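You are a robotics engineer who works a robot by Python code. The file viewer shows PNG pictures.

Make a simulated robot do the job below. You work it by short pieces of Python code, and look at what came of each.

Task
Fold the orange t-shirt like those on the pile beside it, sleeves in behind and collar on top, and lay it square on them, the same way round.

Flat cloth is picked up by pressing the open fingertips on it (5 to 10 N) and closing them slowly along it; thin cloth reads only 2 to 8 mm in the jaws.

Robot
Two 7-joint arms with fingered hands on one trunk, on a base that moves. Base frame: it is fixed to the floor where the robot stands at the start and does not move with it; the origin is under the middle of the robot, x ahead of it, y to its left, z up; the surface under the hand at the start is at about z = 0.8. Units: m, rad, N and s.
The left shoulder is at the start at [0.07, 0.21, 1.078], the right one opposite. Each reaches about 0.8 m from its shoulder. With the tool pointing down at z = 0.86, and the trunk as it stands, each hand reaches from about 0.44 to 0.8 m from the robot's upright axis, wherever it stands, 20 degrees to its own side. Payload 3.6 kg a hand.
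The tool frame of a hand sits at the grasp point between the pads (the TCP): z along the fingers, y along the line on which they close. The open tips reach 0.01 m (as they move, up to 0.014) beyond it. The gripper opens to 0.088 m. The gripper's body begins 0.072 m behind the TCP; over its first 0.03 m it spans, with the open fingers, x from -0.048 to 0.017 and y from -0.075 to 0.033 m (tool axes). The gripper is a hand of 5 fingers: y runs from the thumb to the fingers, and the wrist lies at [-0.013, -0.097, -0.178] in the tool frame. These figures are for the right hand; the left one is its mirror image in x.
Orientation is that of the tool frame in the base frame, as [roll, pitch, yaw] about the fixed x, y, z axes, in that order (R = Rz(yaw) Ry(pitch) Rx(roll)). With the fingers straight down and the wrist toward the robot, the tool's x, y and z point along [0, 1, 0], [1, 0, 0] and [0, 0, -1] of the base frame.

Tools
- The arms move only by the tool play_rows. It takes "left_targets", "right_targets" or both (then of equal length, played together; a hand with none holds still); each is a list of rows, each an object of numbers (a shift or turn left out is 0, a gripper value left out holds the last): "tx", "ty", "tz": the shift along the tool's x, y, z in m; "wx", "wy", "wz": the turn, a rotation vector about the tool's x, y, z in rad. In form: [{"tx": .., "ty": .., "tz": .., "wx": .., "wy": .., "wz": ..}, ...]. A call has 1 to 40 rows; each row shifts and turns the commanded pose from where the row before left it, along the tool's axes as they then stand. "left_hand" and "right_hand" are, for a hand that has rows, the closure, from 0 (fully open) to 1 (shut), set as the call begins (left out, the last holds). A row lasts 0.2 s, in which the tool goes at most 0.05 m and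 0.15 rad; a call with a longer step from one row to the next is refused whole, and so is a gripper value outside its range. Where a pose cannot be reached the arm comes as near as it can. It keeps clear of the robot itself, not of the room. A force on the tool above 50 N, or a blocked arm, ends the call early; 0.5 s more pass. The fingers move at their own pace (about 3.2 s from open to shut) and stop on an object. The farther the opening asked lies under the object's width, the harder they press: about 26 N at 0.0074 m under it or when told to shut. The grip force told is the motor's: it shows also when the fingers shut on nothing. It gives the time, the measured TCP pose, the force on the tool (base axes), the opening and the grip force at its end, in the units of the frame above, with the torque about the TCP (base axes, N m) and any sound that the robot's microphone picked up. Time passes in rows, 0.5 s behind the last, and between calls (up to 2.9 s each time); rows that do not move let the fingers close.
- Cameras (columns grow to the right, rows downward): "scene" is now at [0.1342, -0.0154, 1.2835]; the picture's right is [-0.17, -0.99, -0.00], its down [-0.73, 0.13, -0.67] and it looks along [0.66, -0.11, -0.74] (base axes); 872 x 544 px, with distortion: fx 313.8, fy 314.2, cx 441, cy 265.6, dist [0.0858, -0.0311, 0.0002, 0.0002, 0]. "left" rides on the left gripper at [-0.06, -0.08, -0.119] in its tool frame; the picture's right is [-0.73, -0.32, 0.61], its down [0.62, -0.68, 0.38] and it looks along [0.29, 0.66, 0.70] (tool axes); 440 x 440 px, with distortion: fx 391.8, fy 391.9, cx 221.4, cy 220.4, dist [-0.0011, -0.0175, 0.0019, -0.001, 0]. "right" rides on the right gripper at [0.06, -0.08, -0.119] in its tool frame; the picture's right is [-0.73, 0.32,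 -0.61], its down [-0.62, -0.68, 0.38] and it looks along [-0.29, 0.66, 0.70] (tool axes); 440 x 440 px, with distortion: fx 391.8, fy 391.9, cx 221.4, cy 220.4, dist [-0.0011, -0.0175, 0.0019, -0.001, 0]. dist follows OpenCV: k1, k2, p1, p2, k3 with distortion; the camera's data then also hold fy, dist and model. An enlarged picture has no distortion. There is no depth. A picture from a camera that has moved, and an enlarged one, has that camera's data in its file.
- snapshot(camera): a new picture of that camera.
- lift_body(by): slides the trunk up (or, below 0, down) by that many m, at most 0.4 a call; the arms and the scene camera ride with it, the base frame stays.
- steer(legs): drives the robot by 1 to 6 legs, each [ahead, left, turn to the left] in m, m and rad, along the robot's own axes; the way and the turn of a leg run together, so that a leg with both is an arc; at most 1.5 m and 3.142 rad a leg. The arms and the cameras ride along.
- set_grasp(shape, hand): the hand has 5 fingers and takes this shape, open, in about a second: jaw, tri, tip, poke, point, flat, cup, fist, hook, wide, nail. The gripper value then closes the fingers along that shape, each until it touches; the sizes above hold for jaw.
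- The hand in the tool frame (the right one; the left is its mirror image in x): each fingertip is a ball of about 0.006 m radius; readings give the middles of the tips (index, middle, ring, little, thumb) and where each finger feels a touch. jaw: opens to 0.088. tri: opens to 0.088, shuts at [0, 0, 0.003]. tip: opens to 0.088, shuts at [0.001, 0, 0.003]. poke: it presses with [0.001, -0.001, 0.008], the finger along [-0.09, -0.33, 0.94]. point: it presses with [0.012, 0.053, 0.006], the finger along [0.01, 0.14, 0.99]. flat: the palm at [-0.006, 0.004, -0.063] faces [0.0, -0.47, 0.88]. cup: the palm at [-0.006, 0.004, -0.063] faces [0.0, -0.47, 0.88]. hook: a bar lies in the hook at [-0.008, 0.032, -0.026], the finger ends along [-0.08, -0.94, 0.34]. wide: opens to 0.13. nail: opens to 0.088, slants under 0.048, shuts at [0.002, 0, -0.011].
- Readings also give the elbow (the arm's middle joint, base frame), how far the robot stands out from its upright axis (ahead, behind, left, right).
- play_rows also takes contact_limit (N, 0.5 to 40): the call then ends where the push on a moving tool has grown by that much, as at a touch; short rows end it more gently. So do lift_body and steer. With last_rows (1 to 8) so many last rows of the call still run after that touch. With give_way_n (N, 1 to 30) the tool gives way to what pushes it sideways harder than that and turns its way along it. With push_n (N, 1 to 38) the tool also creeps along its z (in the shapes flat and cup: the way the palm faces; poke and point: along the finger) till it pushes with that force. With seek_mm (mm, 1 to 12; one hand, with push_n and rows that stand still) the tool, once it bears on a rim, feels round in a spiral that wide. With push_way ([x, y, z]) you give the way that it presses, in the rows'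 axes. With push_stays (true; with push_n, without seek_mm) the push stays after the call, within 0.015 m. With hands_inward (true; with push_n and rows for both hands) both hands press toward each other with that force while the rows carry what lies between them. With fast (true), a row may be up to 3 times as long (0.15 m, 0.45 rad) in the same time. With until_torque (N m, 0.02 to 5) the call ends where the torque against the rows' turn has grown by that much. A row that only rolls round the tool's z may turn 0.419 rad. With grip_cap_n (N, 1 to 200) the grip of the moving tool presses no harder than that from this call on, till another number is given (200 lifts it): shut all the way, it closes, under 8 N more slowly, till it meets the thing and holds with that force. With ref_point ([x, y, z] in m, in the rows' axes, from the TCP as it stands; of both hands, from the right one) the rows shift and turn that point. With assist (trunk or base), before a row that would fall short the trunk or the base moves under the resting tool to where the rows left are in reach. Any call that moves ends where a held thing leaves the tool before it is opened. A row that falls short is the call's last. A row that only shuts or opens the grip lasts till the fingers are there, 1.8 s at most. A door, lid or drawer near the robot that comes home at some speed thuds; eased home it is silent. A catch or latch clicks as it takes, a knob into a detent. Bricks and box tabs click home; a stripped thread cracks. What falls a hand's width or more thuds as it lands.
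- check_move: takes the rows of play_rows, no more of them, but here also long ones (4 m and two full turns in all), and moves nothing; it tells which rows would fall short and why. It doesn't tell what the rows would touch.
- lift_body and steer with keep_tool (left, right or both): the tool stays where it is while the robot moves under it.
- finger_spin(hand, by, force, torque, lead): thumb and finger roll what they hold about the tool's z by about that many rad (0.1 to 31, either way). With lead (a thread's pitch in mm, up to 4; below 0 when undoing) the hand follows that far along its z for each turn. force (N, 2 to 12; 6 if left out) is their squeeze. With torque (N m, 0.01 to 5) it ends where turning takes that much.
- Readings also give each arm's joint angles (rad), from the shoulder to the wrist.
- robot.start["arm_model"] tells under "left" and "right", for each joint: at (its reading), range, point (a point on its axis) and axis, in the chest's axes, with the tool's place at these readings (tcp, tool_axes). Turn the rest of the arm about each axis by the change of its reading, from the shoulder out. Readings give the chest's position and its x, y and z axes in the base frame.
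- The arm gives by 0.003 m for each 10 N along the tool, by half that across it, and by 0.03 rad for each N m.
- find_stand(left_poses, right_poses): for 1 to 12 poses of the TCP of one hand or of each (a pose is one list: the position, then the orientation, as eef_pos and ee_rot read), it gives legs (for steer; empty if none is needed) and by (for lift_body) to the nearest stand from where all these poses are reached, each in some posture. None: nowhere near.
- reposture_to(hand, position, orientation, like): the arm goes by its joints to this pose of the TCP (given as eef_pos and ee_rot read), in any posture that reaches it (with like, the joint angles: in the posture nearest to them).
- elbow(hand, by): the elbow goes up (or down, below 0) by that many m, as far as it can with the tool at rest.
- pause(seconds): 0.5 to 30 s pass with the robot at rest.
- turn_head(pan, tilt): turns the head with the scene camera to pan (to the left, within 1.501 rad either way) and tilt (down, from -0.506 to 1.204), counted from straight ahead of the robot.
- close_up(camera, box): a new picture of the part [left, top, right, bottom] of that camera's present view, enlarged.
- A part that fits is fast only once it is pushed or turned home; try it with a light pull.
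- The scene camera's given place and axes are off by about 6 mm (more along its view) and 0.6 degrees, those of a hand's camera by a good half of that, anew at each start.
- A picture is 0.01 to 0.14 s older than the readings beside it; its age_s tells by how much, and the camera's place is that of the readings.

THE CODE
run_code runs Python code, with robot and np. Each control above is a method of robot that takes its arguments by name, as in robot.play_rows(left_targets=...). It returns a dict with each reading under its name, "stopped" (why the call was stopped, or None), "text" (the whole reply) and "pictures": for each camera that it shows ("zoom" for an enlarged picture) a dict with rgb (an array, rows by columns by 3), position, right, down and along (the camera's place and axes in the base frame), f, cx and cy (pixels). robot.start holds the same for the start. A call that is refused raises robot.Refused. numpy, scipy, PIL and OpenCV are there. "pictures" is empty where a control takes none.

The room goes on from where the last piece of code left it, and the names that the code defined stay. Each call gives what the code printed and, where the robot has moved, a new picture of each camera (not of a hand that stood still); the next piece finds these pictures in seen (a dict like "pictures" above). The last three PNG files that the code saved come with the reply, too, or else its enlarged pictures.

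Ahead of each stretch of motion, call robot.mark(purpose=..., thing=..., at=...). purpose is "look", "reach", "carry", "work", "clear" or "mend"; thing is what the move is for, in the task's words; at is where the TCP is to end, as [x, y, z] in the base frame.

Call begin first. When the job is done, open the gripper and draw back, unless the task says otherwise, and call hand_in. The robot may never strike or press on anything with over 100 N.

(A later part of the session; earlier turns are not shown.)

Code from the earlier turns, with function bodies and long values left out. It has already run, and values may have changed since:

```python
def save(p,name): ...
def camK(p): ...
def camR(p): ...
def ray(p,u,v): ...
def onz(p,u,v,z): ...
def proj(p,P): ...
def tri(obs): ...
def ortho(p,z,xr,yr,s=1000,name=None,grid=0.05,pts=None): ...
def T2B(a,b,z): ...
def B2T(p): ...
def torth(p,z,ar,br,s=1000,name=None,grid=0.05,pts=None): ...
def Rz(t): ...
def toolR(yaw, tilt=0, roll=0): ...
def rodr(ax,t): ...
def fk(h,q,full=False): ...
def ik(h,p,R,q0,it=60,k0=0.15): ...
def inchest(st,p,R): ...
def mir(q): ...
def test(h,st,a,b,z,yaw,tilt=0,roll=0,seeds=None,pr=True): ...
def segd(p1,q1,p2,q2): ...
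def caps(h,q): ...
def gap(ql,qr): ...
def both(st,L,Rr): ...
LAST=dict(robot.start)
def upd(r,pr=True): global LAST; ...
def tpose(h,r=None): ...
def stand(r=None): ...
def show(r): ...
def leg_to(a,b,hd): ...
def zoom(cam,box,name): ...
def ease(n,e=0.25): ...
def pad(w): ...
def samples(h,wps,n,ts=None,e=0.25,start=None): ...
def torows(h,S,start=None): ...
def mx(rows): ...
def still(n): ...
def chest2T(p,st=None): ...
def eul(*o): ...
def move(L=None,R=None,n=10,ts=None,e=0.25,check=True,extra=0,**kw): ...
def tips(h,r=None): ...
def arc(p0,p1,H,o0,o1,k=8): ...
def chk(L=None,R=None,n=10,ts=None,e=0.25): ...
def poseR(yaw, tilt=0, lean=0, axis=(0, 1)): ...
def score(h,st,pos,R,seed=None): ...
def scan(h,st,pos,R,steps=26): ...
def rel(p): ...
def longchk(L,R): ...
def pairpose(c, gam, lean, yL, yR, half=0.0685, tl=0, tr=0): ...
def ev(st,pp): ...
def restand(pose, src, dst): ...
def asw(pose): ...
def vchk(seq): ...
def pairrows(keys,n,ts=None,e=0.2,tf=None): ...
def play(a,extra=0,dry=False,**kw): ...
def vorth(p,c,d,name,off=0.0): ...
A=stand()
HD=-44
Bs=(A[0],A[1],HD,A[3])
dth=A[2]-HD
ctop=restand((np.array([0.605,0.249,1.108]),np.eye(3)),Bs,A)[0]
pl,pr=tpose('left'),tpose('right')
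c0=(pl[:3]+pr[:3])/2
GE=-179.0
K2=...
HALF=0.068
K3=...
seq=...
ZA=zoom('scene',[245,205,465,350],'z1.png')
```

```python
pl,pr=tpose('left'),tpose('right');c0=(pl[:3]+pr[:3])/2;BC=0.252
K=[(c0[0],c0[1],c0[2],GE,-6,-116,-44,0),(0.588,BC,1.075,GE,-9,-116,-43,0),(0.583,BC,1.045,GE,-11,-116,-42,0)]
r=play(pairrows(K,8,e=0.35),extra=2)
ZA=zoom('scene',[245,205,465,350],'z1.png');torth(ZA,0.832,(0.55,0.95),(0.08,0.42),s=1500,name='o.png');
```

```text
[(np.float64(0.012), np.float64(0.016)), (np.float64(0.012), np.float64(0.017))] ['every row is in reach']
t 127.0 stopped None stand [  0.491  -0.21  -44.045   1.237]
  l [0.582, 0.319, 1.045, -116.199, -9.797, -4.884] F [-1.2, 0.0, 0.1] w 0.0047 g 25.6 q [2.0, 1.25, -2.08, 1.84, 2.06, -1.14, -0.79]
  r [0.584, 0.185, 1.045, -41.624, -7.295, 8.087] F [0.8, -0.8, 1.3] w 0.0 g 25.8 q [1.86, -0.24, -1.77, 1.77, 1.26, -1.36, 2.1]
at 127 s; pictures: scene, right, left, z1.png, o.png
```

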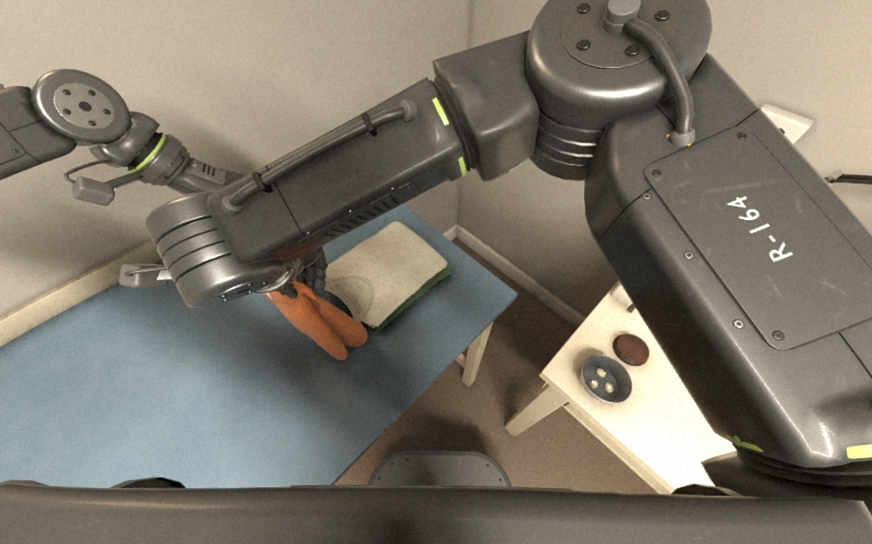

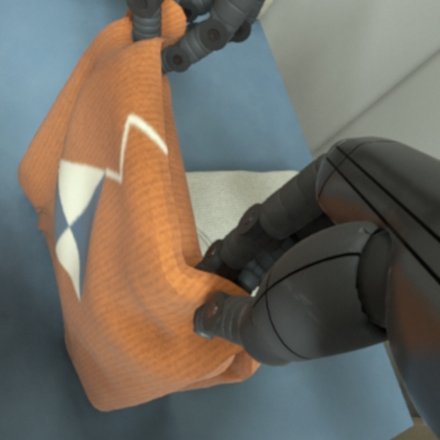

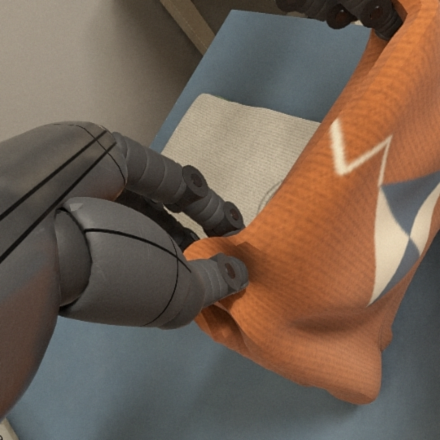

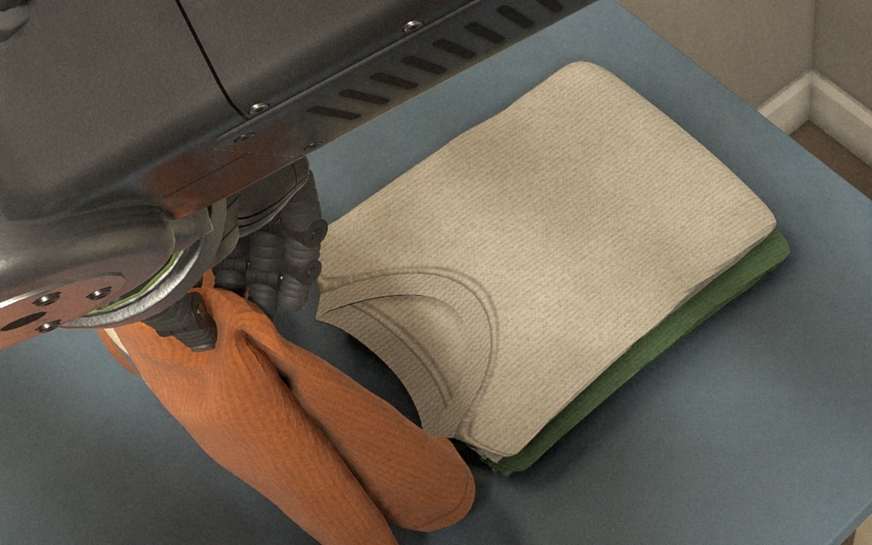

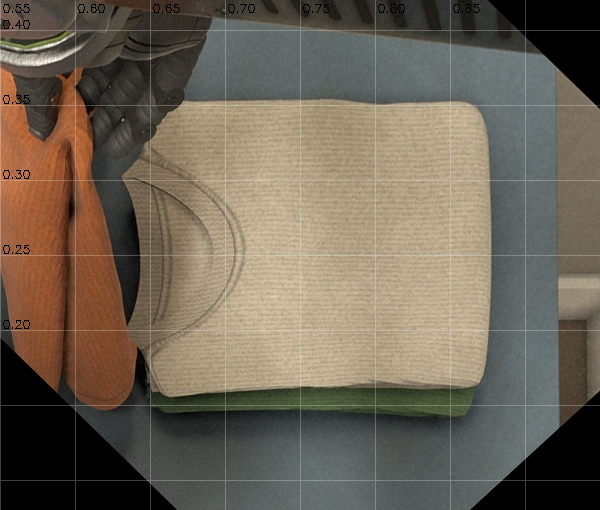

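```python
pl,pr=tpose('left'),tpose('right');c0=(pl[:3]+pr[:3])/2;BC=0.255
K=[(c0[0],c0[1],c0[2],GE,-11,-116,-42,0),(0.597,BC,1.025,GE,-11,-116,-42,0),(0.635,BC,1.016,GE,-11,-116,-43,0),(0.70,BC,1.002,GE,-11,-116,-44,0),(0.775,BC,0.955,GE,-12,-116,-44,0),(0.823,BC,0.908,GE,-13,-115,-44,0),(0.845,BC,0.882,GE,-14,-115,-44,0)]
robot.mark(purpose='carry',thing='folded orange t-shirt onto the pile',at=T2B(0.855,0.187,0.868).tolist())
r=play(pairrows(K,26,e=0.15),extra=1)
ZA=zoom('scene',[285,195,485,350],'z1.png');torth(ZA,0.845,(0.55,0.95),(0.08,0.42),s=1800,name='o.png');
```

```text
[(np.float64(0.015), np.float64(0.006)), (np.float64(0.015), np.float64(0.008))] ['every row is in reach']
t 132.9 stopped None stand [  0.491  -0.21  -44.045   1.237]
  l [0.846, 0.323, 0.882, -115.777, -12.513, -6.104] F [-2.0, 0.8, 0.5] w 0.0047 g 26.1 q [1.39, 0.19, -1.94, 0.54, 2.28, -1.05, -1.06]
  r [0.847, 0.186, 0.882, -42.789, -10.024, 10.009] F [2.3, 0.2, 0.9] w 0.0 g 26.0 q [1.52, 0.27, -2.05, 1.56, 0.97, -0.87, 1.68]
at 133 s; pictures: scene, right, left, z1.png, o.png
```

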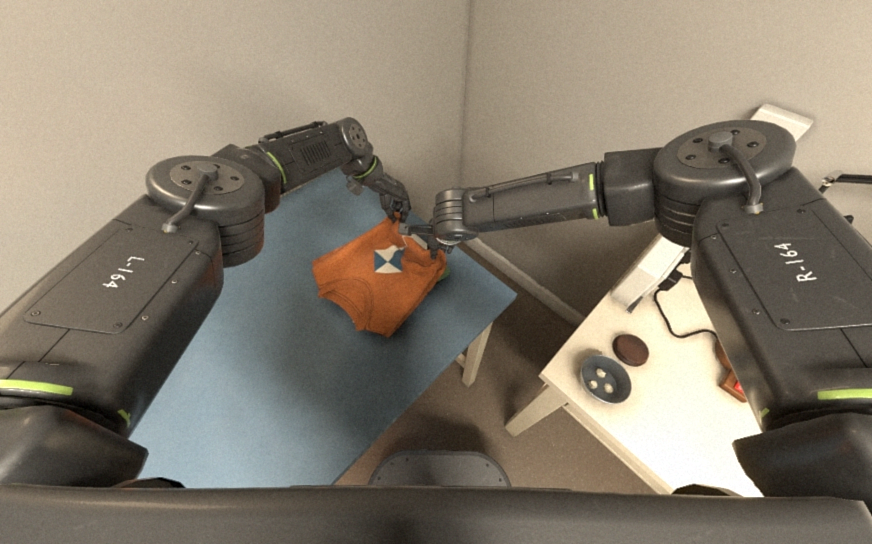

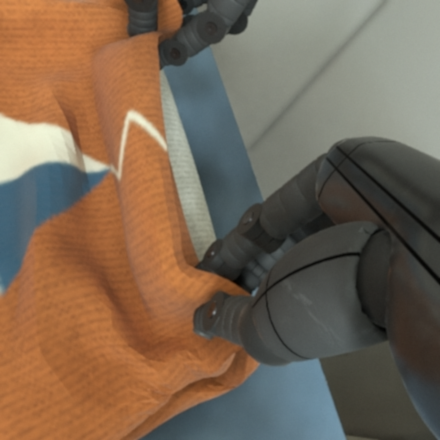

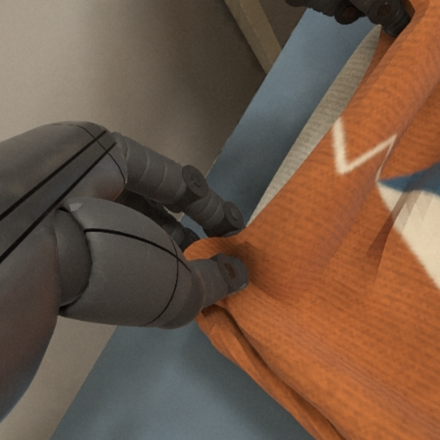

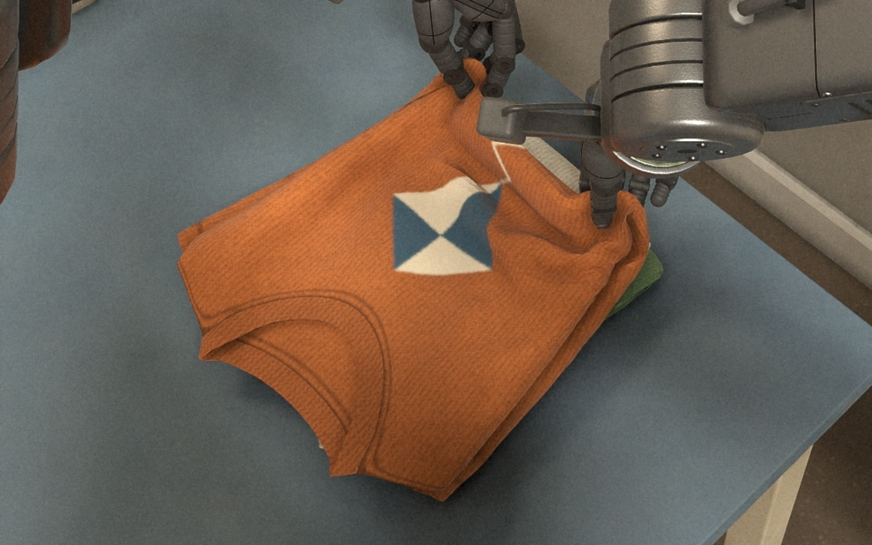

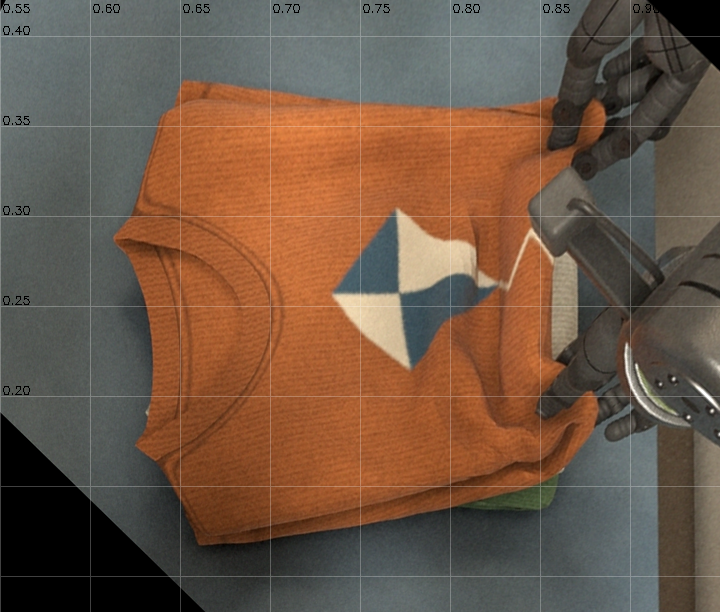

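```python
def lw(a,b,z,yaw,lean): return asw((np.array([a,b,z]),poseR(yaw,0,lean)))
L=[lw(0.860,0.322,0.877,-113,11),lw(0.867,0.321,0.868,-112,8)];R=[lw(0.850,0.186,0.877,-44,17),lw(0.853,0.186,0.868,-45,20)]
chk(L=L,R=R,n=6)
r=move(L=L,R=R,n=6)
ZA=zoom('scene',[285,195,485,350],'z1.png');torth(ZA,0.85,(0.55,0.95),(0.08,0.42),s=1800,name='o.png');
```

```text
[(np.float64(0.006), np.float64(0.026)), (np.float64(0.003), np.float64(0.025))] ['every row is in reach']
t 134.6 stopped None stand [  0.491  -0.21  -44.045   1.237]
  l [0.867, 0.321, 0.868, -112.317, -7.415, -3.005] F [-1.7, 2.0, 1.2] w 0.0047 g 26.3 q [1.34, 0.18, -1.88, 0.52, 2.28, -0.93, -1.08]
  r [0.854, 0.186, 0.869, -43.603, -13.823, 14.229] F [2.1, -1.7, 2.7] w 0.0 g 25.8 q [1.48, 0.3, -2.03, 1.49, 1.06, -0.79, 1.6]
at 135 s; pictures: scene, right, left, z1.png, o.png
```

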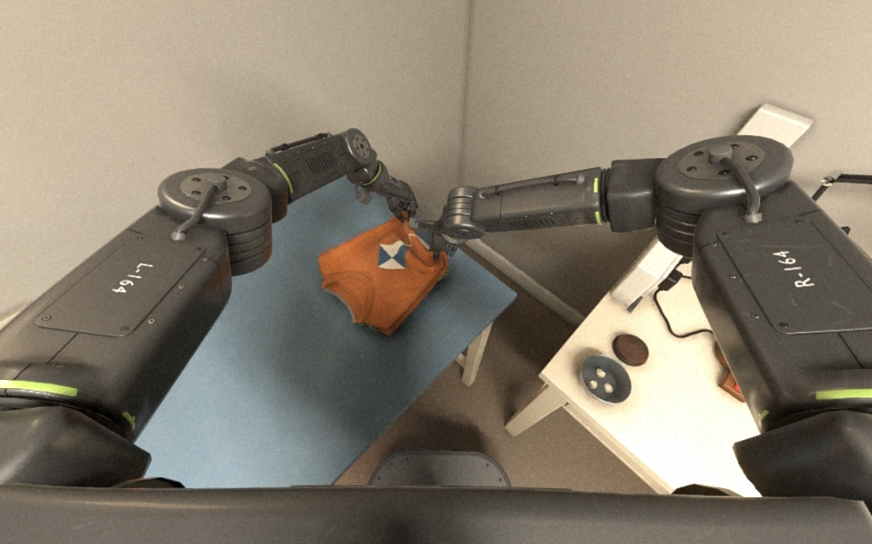

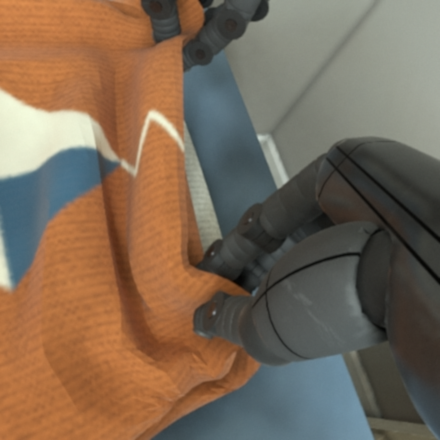

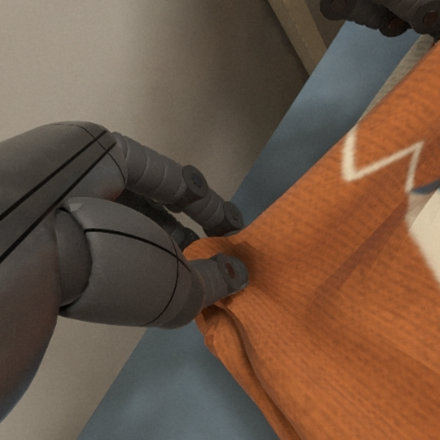

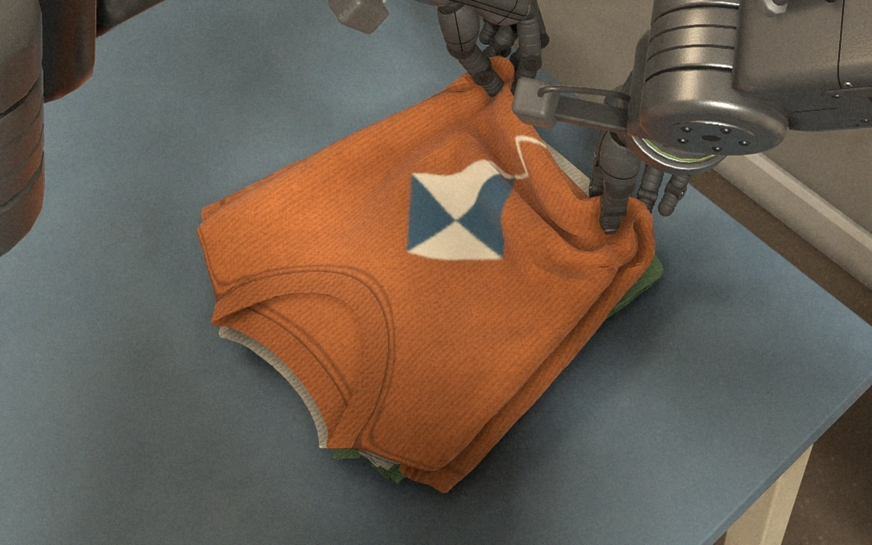

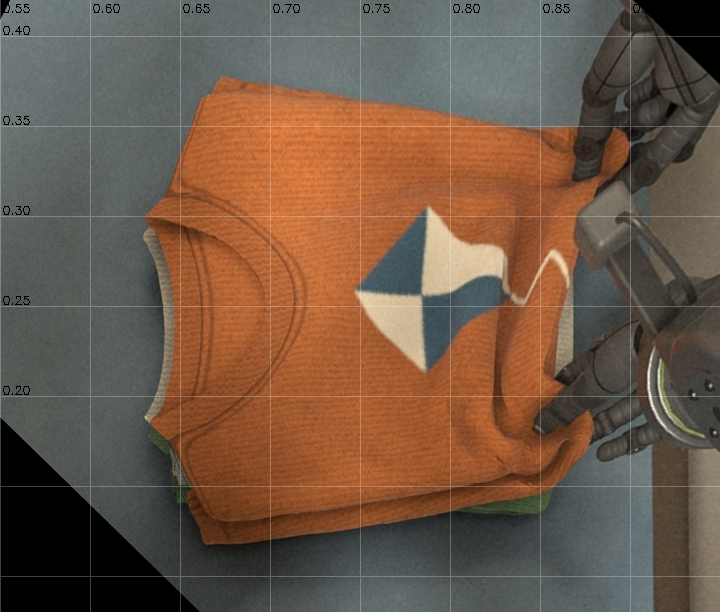

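```python
robot.mark(purpose='clear',thing='folded orange t-shirt',at=T2B(0.89,0.175,0.90).tolist())
r=upd(robot.play_rows(left_targets=still(4),right_targets=still(4),left_hand=0.62,right_hand=0.62))
ZA=zoom('scene',[345,195,475,300],'z1.png')
print(np.round(tips('left'),3),np.round(tips('right'),3))
```

```text
t 137.1 stopped None stand [  0.491  -0.21  -44.045   1.237]
  l [0.865, 0.32, 0.868, -112.274, -7.414, -3.12] F [0.2, 0.3, 0.7] w 0.0342 g 0.1 q [1.35, 0.2, -1.89, 0.56, 2.28, -0.92, -1.06]
  r [0.853, 0.186, 0.868, -43.488, -13.823, 14.229] F [-0.2, -1.2, 0.1] w 0.0346 g 0.0 q [1.48, 0.3, -2.03, 1.5, 1.05, -0.79, 1.6]
[[0.884 0.307 0.863]
 [0.889 0.319 0.863]
 [0.894 0.333 0.864]
 [0.903 0.344 0.873]
 [0.842 0.328 0.868]] [[0.862 0.204 0.862]
 [0.873 0.195 0.858]
 [0.883 0.186 0.857]
 [0.897 0.178 0.864]
 [0.836 0.169 0.872]]
at 137 s; pictures: scene, right, left, z1.png
```

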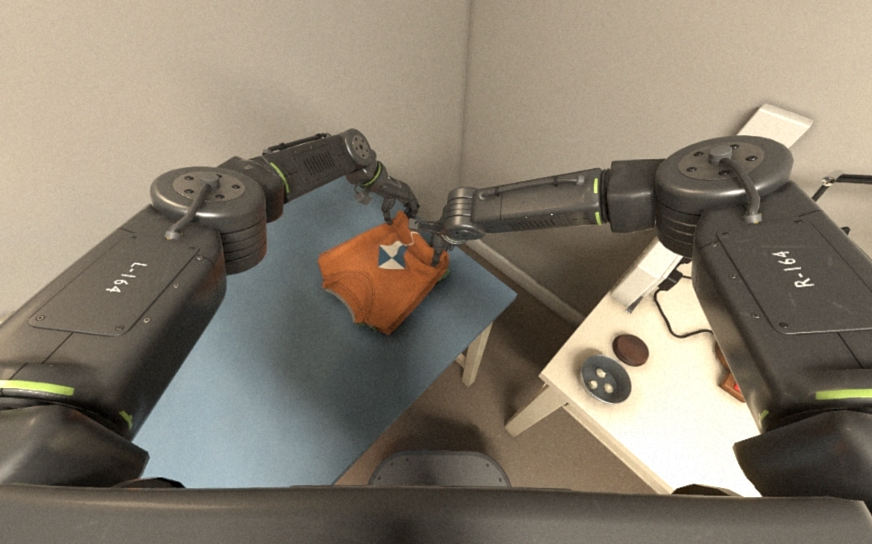

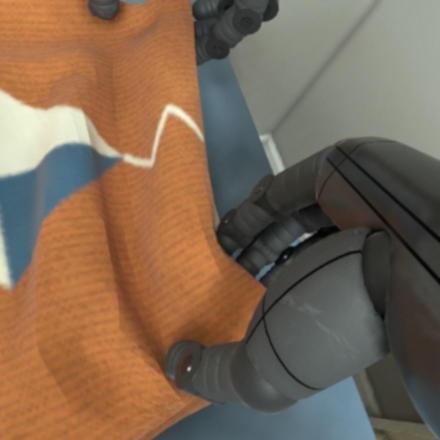

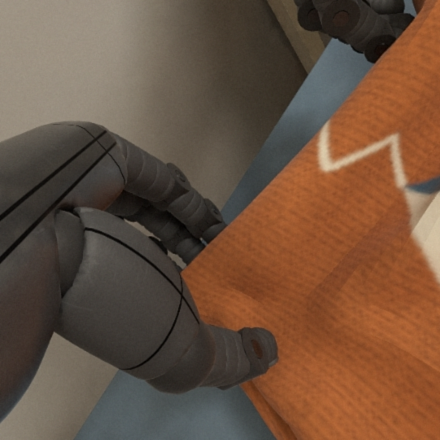

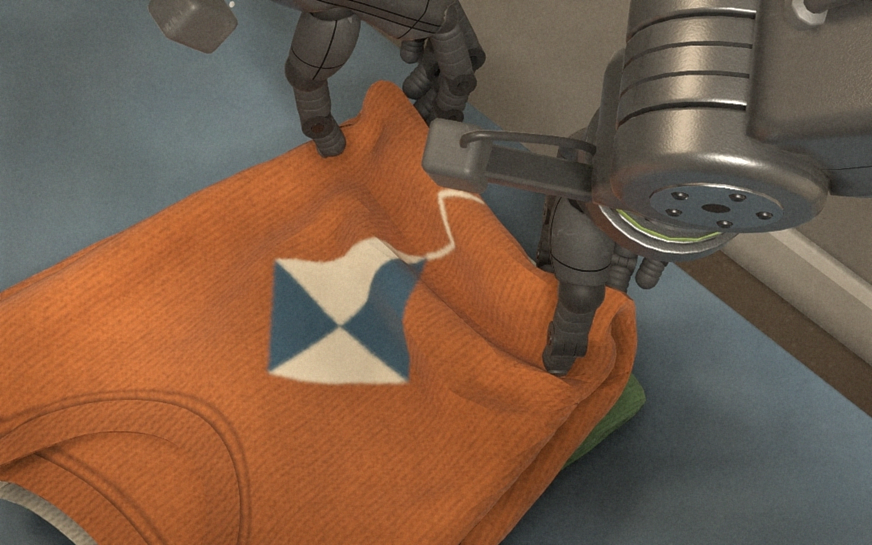

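```python
L=[lw(0.885,0.321,0.867,-108,2),lw(0.912,0.325,0.868,-100,-6),lw(0.915,0.335,0.90,-98,-8),lw(0.86,0.385,0.945,-95,-6)]
R=[lw(0.878,0.184,0.866,-42,16),lw(0.915,0.178,0.866,-38,10),lw(0.925,0.165,0.895,-30,6),lw(0.90,0.10,0.935,-15,0)]
chk(L=L,R=R,n=16,ts=[0,0.22,0.48,0.66,1],e=0.15)
r=move(L=L,R=R,n=16,ts=[0,0.22,0.48,0.66,1],e=0.15)
ZA=zoom('scene',[295,195,485,350],'z1.png');torth(ZA,0.85,(0.55,0.95),(0.08,0.42),s=1800,name='o.png');
```

```text
[(np.float64(0.022), np.float64(0.063)), (np.float64(0.019), np.float64(0.069))] ['every row is in reach']
t 141.6 stopped None stand [  0.491  -0.21  -44.045   1.237]
  l [0.861, 0.385, 0.946, -95.183, 5.993, 0.403] F [-0.3, 0.1, -0.1] w 0.0342 g 0.1 q [1.48, 0.48, -1.88, 0.91, 2.28, -0.63, -0.83]
  r [0.901, 0.1, 0.934, -15.098, -0.091, 0.286] F [-0.3, 0.2, 0.6] w 0.0346 g 0.0 q [1.72, 0.64, -2.17, 1.95, 0.77, -0.7, 1.26]
at 142 s; pictures: scene, right, left, z1.png, o.png
```

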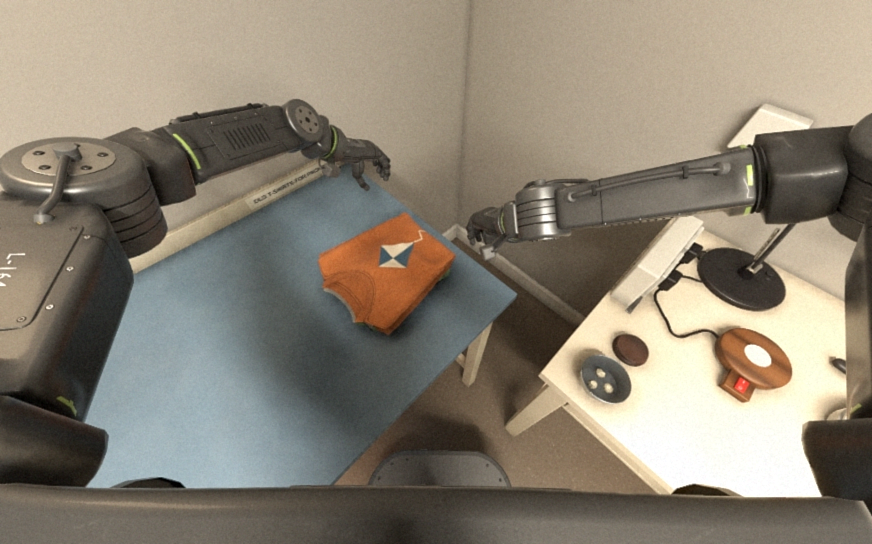

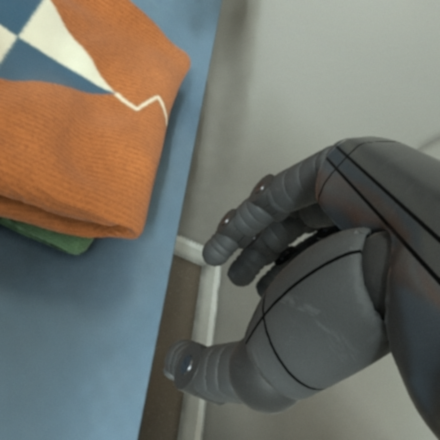

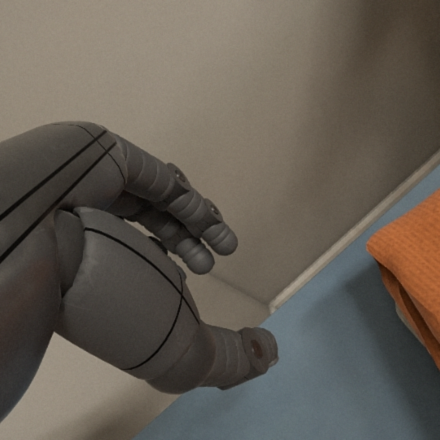

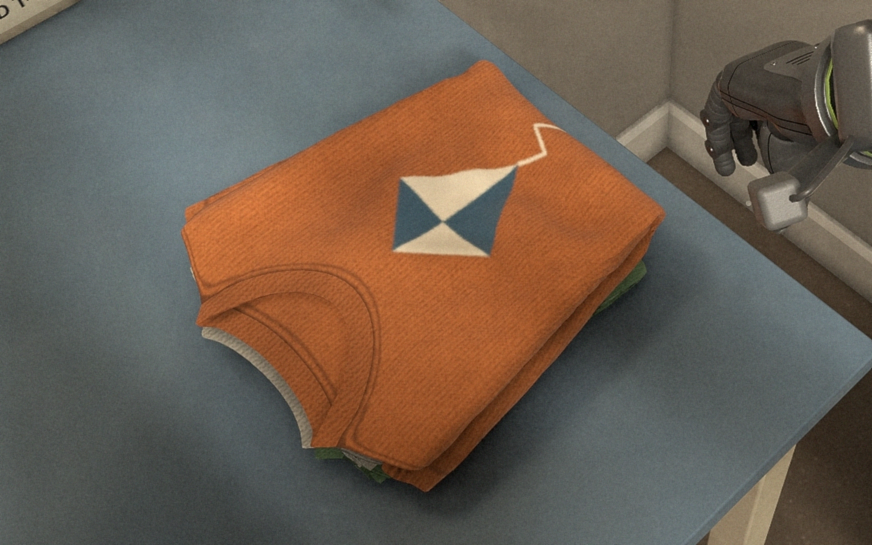

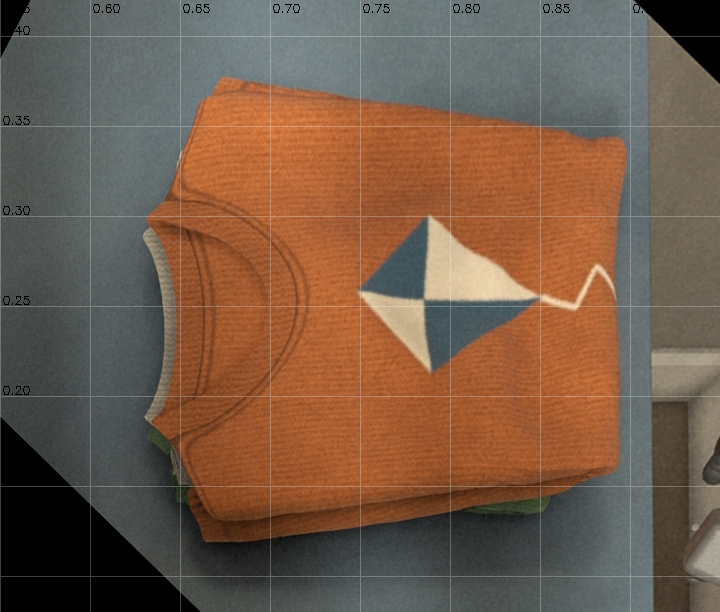

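```python
print('elbow',B2T(LAST['right_elbow']).round(3))
def tipw(h,a,b,z,yaw,tilt,roll=0):
    t=np.array([-0.009 if h=='right' else 0.009,0.05,0.003]);p=B2T(T2B(a,b,z)-toolR(yaw,tilt,roll)@t);return (p[0],p[1],p[2],yaw,tilt,roll)
L=[(0.78,0.40,0.935,-55,-14),tipw('left',0.715,0.43,0.88,-20,-27),tipw('left',0.705,0.425,0.845,-10,-30)]
R=[(0.79,0.05,0.91,-8,6),tipw('right',0.71,0.085,0.87,-2,12),tipw('right',0.70,0.085,0.845,0,12)]
chk(L=L,R=R,n=16)
longchk(L+[tipw('left',0.705,0.40,0.828,-10,-30),tipw('left',0.705,0.335,0.842,-5,-30)],R+[tipw('right',0.70,0.11,0.83,0,10),tipw('right',0.70,0.175,0.842,0,15)])
```

```text
elbow [ 0.985 -0.234  1.26 ]
[(np.float64(0.019), np.float64(0.137)), (np.float64(0.022), np.float64(0.033))] ['every row is in reach']
['every row is in reach']
at 142 s; pictures: scene
```

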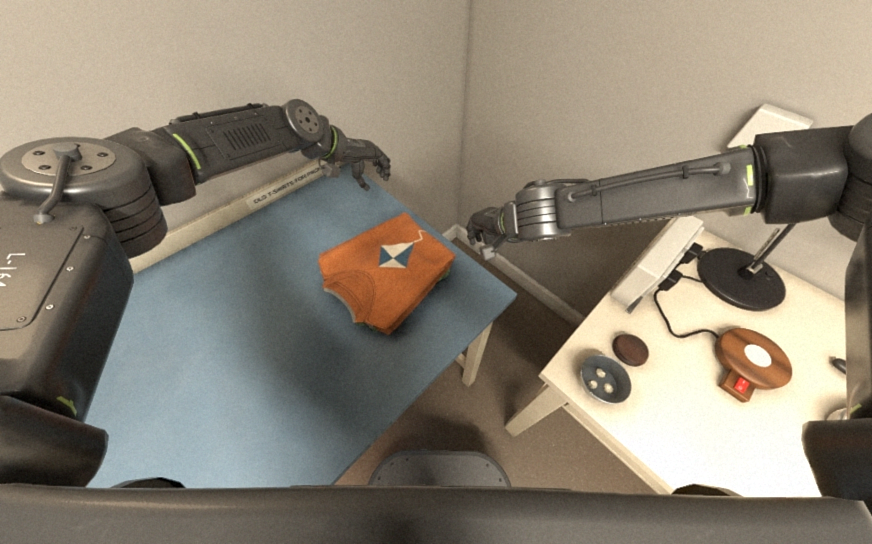

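```python
robot.mark(purpose='mend',thing='folded orange t-shirt: tuck in the spread sides',at=T2B(*R[-1][:3]).tolist())
r=move(L=L,R=R,n=16,left_hand=0.0,right_hand=0.0)
print(np.round(tips('left'),3),np.round(tips('right'),3))
ZA=zoom('scene',[275,195,485,370],'z1.png')
```

```text
t 145.8 stopped None stand [  0.491  -0.21  -44.045   1.237]
  l [0.707, 0.382, 0.873, -9.885, -29.885, 0.0] F [-0.6, 0.4, 0.9] w 0.0865 g 0.0 q [1.57, 0.61, -2.15, 1.19, 1.67, -0.98, 1.18]
  r [0.69, 0.035, 0.838, 0.006, 11.894, -0.176] F [-0.2, 0.0, 0.6] w 0.0841 g 0.0 q [1.17, 0.46, -2.2, 2.21, -0.17, -1.11, 1.63]
[[0.718 0.421 0.847]
 [0.705 0.425 0.846]
 [0.691 0.428 0.848]
 [0.68  0.436 0.862]
 [0.7   0.339 0.897]] [[ 0.685  0.085  0.845]
 [ 0.7    0.085  0.845]
 [ 0.714  0.086  0.849]
 [ 0.726  0.079  0.863]
 [ 0.69  -0.013  0.826]]
at 146 s; pictures: scene, right, left, z1.png
```

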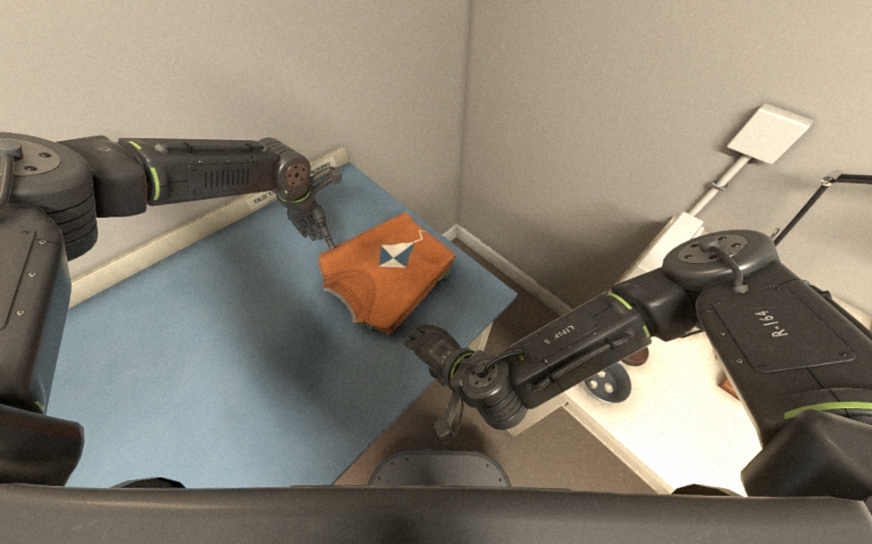

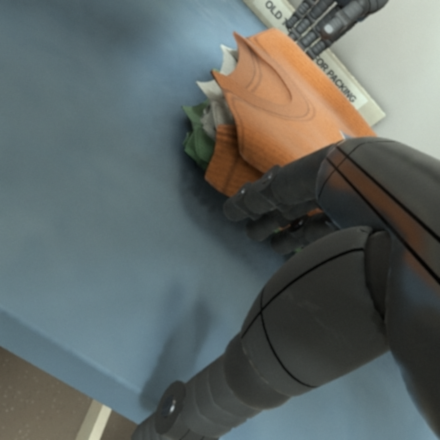

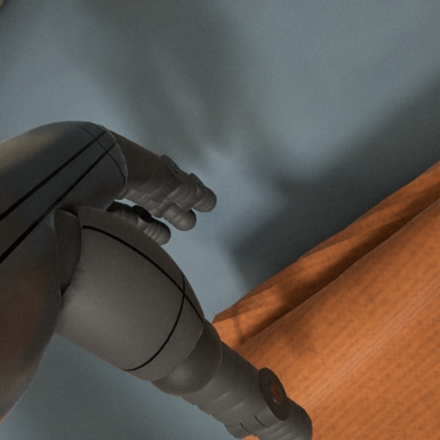

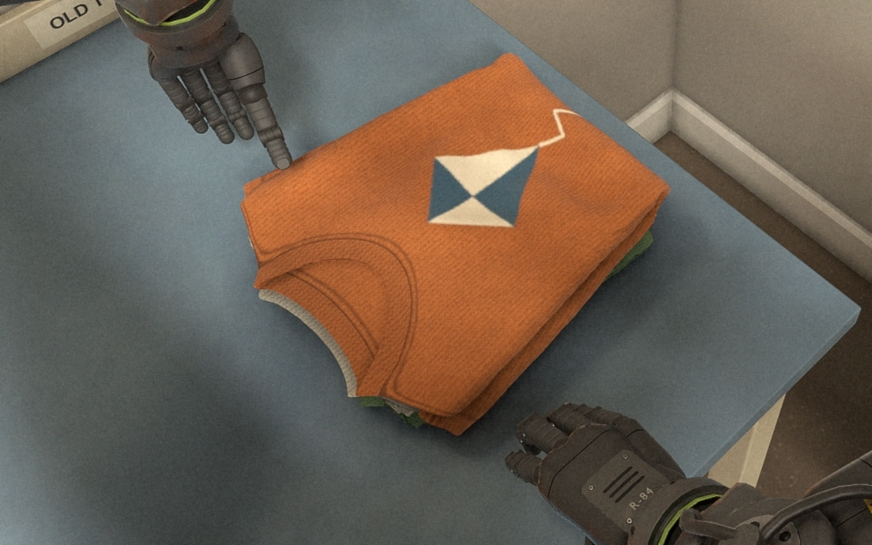

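```python
ZR=zoom('right',[160,20,340,220],'z2.png');ZS=zoom('scene',[345,295,415,345],'z1.png');ZS2=zoom('scene',[305,230,375,280],'z3.png')
```

```text
at 146 s; pictures: z2.png, z1.png, z3.png
```

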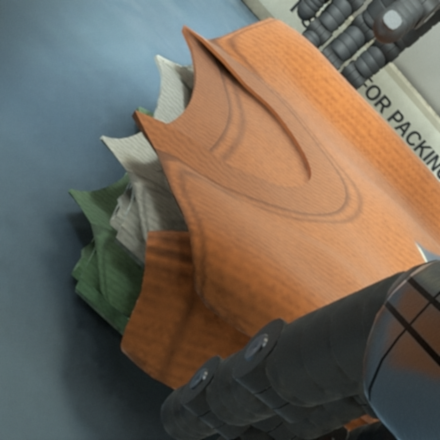

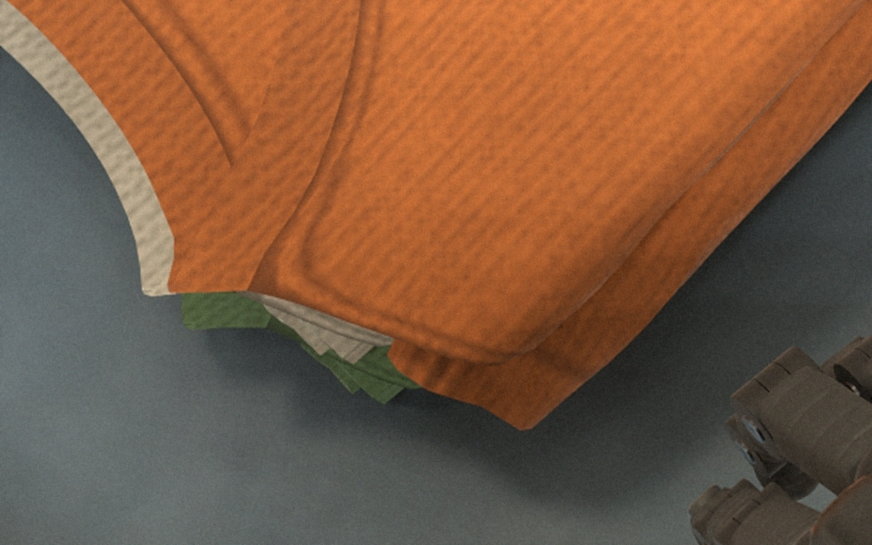

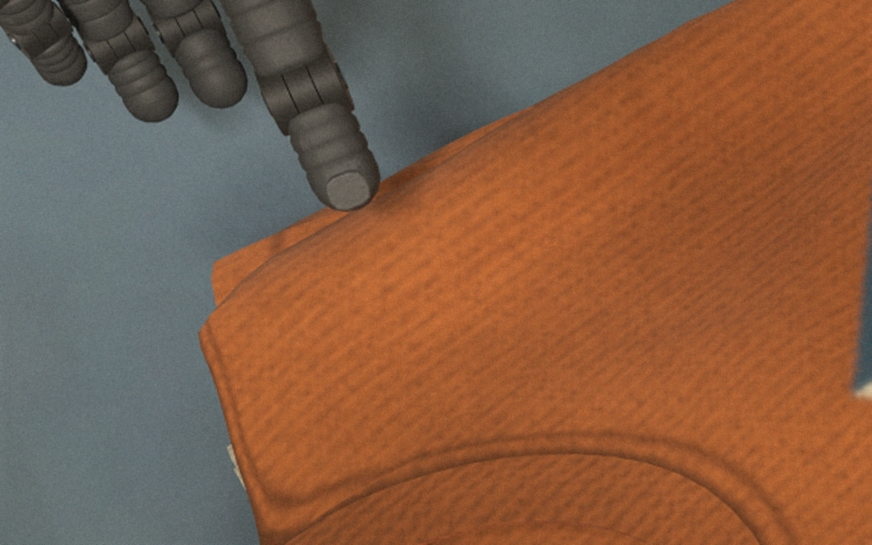

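```python
for nm,o in dict(hemnear=[(ZR,121,346),(ZS,524,430)],flapedge=[(ZR,148,232),(ZS,391,345)],shnear=[(ZR,200,293),(ZS,500,360)],ocol=[(ZR,134,113),(ZS,170,291)],wcol=[(ZR,102,138),(ZS,143,292)],gcol=[(ZR,69,190),(ZS,185,328)],gcorner=[(ZR,75,290),(ZS,387,404)],shfar=[(ZR,272,19),(ZS2,200,335)],hemfar=[(seen['left'],213,318),(ZS2,212,265)]).items():
    X,e=tri(o);print(nm,B2T(X).round(4),np.round(e,4))
```

```text
hemnear [0.6723 0.1333 0.8146] [0.0038 0.0038]
flapedge [0.6602 0.1557 0.8345] [0.0019 0.0019]
shnear [0.6749 0.1354 0.8418] [0.0052 0.0052]
ocol [0.6367 0.1884 0.8439] [0.0022 0.0022]
wcol [0.6348 0.2011 0.8259] [0.0023 0.0023]
gcol [0.6381 0.2    0.8052] [0.0022 0.0022]
gcorner [0.6575 0.1619 0.8008] [0.0026 0.0026]
shfar [0.6609 0.3556 0.859 ] [0.0008 0.0008]
hemfar [0.6759 0.3859 0.8372] [0.0017 0.0017]
at 146 s; pictures: none, as the robot has not moved
```

```python
L=[tipw('left',0.70,0.398,0.831,-8,-30),tipw('left',0.70,0.365,0.843,-5,-30),tipw('left',0.70,0.333,0.850,-3,-30)]
R=[tipw('right',0.695,0.117,0.818,2,4),tipw('right',0.695,0.148,0.840,1,11),tipw('right',0.695,0.177,0.848,0,15)]
chk(L=L,R=R,n=18,ts=[0,0.3,0.67,1],e=0.15)
r=move(L=L,R=R,n=18,ts=[0,0.3,0.67,1],e=0.15,extra=1)
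ZA=zoom('scene',[285,195,485,360],'z1.png');torth(ZA,0.85,(0.55,0.95),(0.08,0.42),s=1800,name='o.png');
```

```text
[(np.float64(0.007), np.float64(0.01)), (np.float64(0.009), np.float64(0.04))] ['every row is in reach']
t 150.1 stopped None stand [  0.491  -0.21  -44.045   1.236]
  l [0.707, 0.29, 0.878, -3.024, -30.114, 0.199] F [0.1, 0.2, 0.8] w 0.0865 g 0.0 q [1.62, 0.66, -2.14, 1.59, 1.46, -1.04, 1.7]
  r [0.686, 0.127, 0.838, 0.111, 14.988, 0.119] F [-1.9, 1.6, 1.8] w 0.088 g 0.0 q [1.18, 0.29, -2.08, 1.95, -0.06, -0.98, 1.62]
at 150 s; pictures: scene, right, left, z1.png, o.png
```

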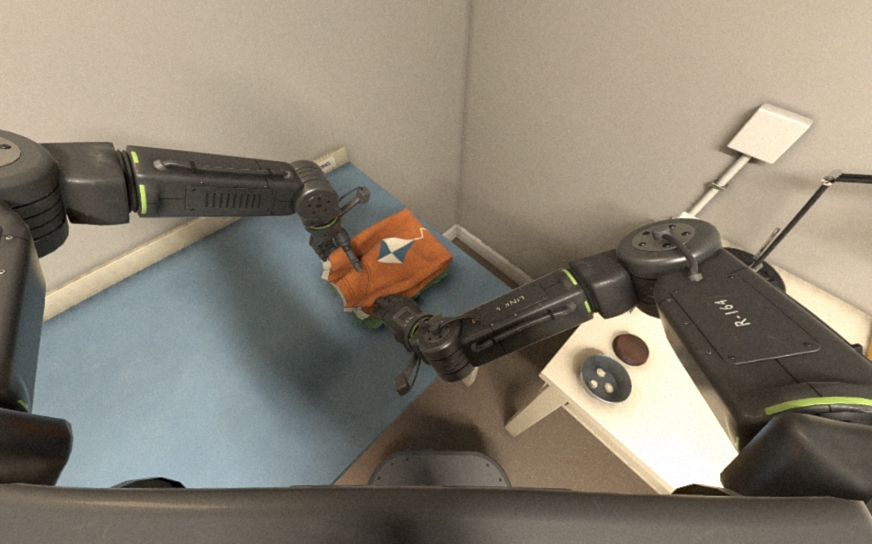

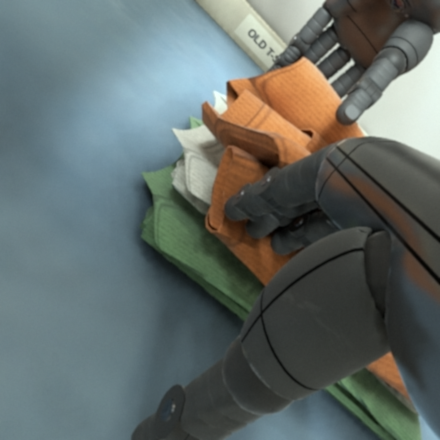

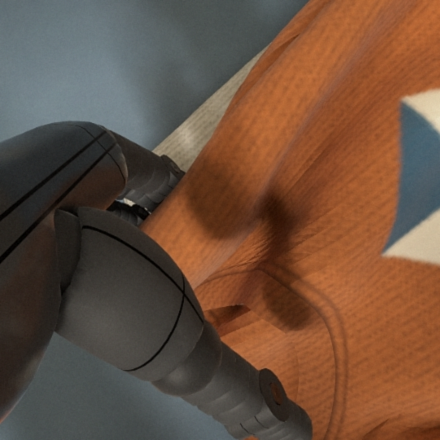

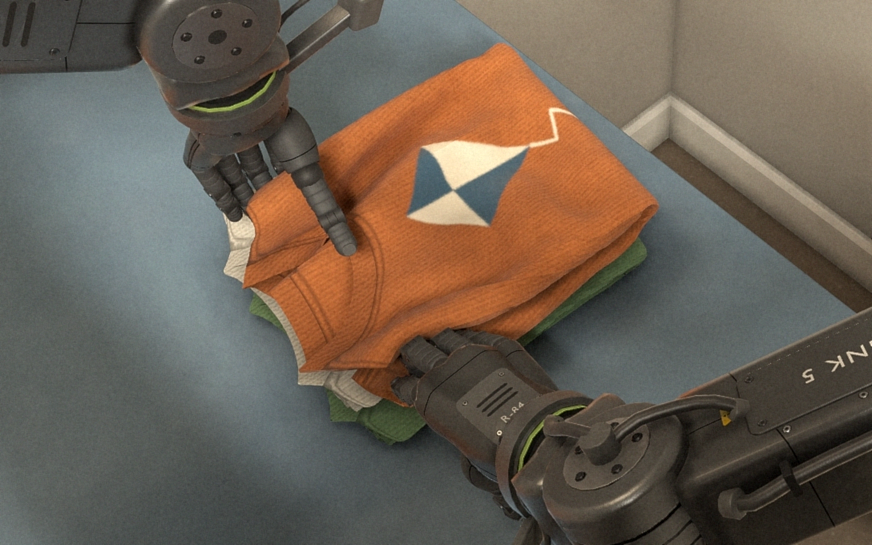

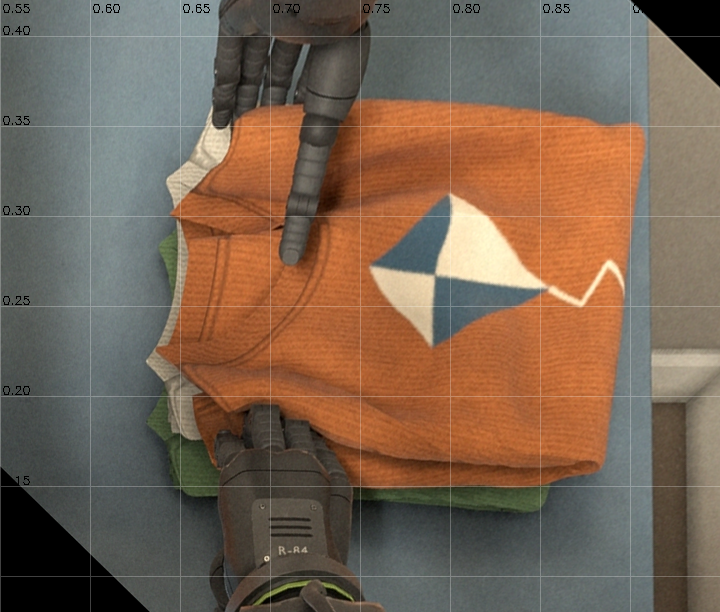

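```python
ZR=zoom('right',[130,40,370,300],'z2.png');ZS=zoom('scene',[305,240,425,340],'z1.png')
print(LAST['text'][:1800])
```

```text
t: 150.1
left_eef_pos: [0.5517, -0.5677, 0.8778]
left_ee_rot: [-2.616, -0.003, 1.244]
left_force: [0.1, 0.2, 0.8]
left_moment: [0.01, -0.11, 0.01]
left_gripper_width: 0.0865
left_grasp_force: 0.0
left_shape: jaw
left_fingertips: [[-0.0057, 0.0496, 0.0018], [0.0084, 0.0496, 0.0025], [0.0235, 0.0508, -0.0004], [0.036, 0.0473, -0.0155], [-0.0004, -0.0499, 0.0]]
left_joint angles: [1.616, 0.665, -2.145, 1.588, 1.459, -1.037, 1.696]
left_elbow: [0.624, -0.313, 1.232]
right_eef_pos: [0.3999, -0.5036, 0.8381]
right_ee_rot: [2.88, -0.002, 1.301]
right_force: [-1.9, 1.6, 1.8]
right_moment: [-0.1, -0.11, 0.01]
right_gripper_width: 0.088
right_grasp_force: 0.0
right_shape: jaw
right_fingertips: [[0.0048, 0.0504, 0.0023], [-0.0095, 0.051, 0.003], [-0.0224, 0.0505, 0.0001], [-0.0358, 0.0481, -0.0155], [0.0005, -0.0495, 0.0017]]
right_joint angles: [1.183, 0.293, -2.079, 1.953, -0.063, -0.981, 1.618]
right_elbow: [0.066, -0.657, 1.11]
left joints allow a turn about the tool's z of: [2.094, -0.873]
right joints allow a turn about the tool's z of: [0.524, -5.76]
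trunk travel left (down, up): [-0.773, 0.167]
robot x, y, heading: [0.1274, -0.225, -1.041]
stands out: [0.57, 0.27, 0.46, 0.34]
chest position: [0.1327, -0.2245, 1.2363]
chest axes: [[0.5028, -0.8644, -0.0027], [0.8644, 0.5028, -0.0007], [0.0019, -0.002, 1.0]]
head pan, tilt: [0.0, 0.977]
at 150 s; pictures: z2.png, z1.png
```

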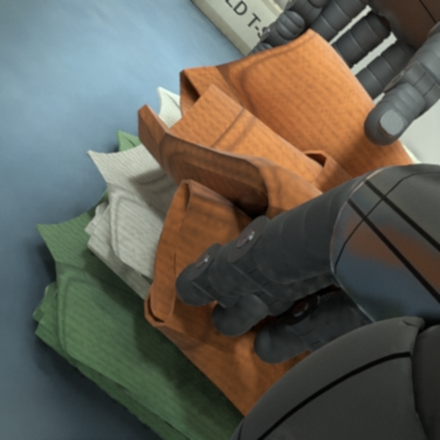

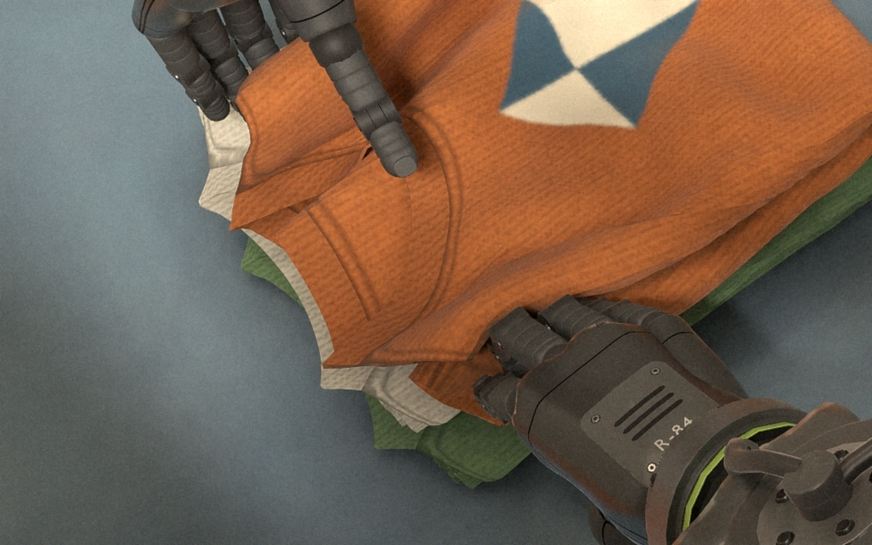

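```python
L=[tipw('left',0.70,0.355,0.854,-3,-30),tipw('left',0.705,0.40,0.852,-5,-29),tipw('left',0.715,0.425,0.838,-8,-28)]
robot.mark(purpose='mend',thing='white t-shirt of the pile: push it back square',at=T2B(*L[-1][:3]).tolist())
r=move(L=L,n=12,e=0.2,extra=1)
ZA=zoom('scene',[285,195,485,360],'z1.png');torth(ZA,0.84,(0.55,0.95),(0.08,0.44),s=1800,name='o.png');ZR=zoom('right',[130,20,370,300],'z2.png')
```

```text
t 153.0 stopped None stand [  0.491  -0.21  -44.045   1.235]
  l [0.718, 0.382, 0.864, -7.685, -28.109, -0.195] F [-0.4, 0.2, 0.7] w 0.0865 g 0.0 q [1.52, 0.6, -2.09, 1.18, 1.59, -0.99, 1.27]
  r [0.686, 0.127, 0.838, 0.111, 14.874, 0.119] F [-1.7, 0.4, 1.2] w 0.0876 g 0.1 q [1.19, 0.29, -2.08, 1.96, -0.06, -0.98, 1.62]
at 153 s; pictures: scene, left, z1.png, o.png, z2.png
```

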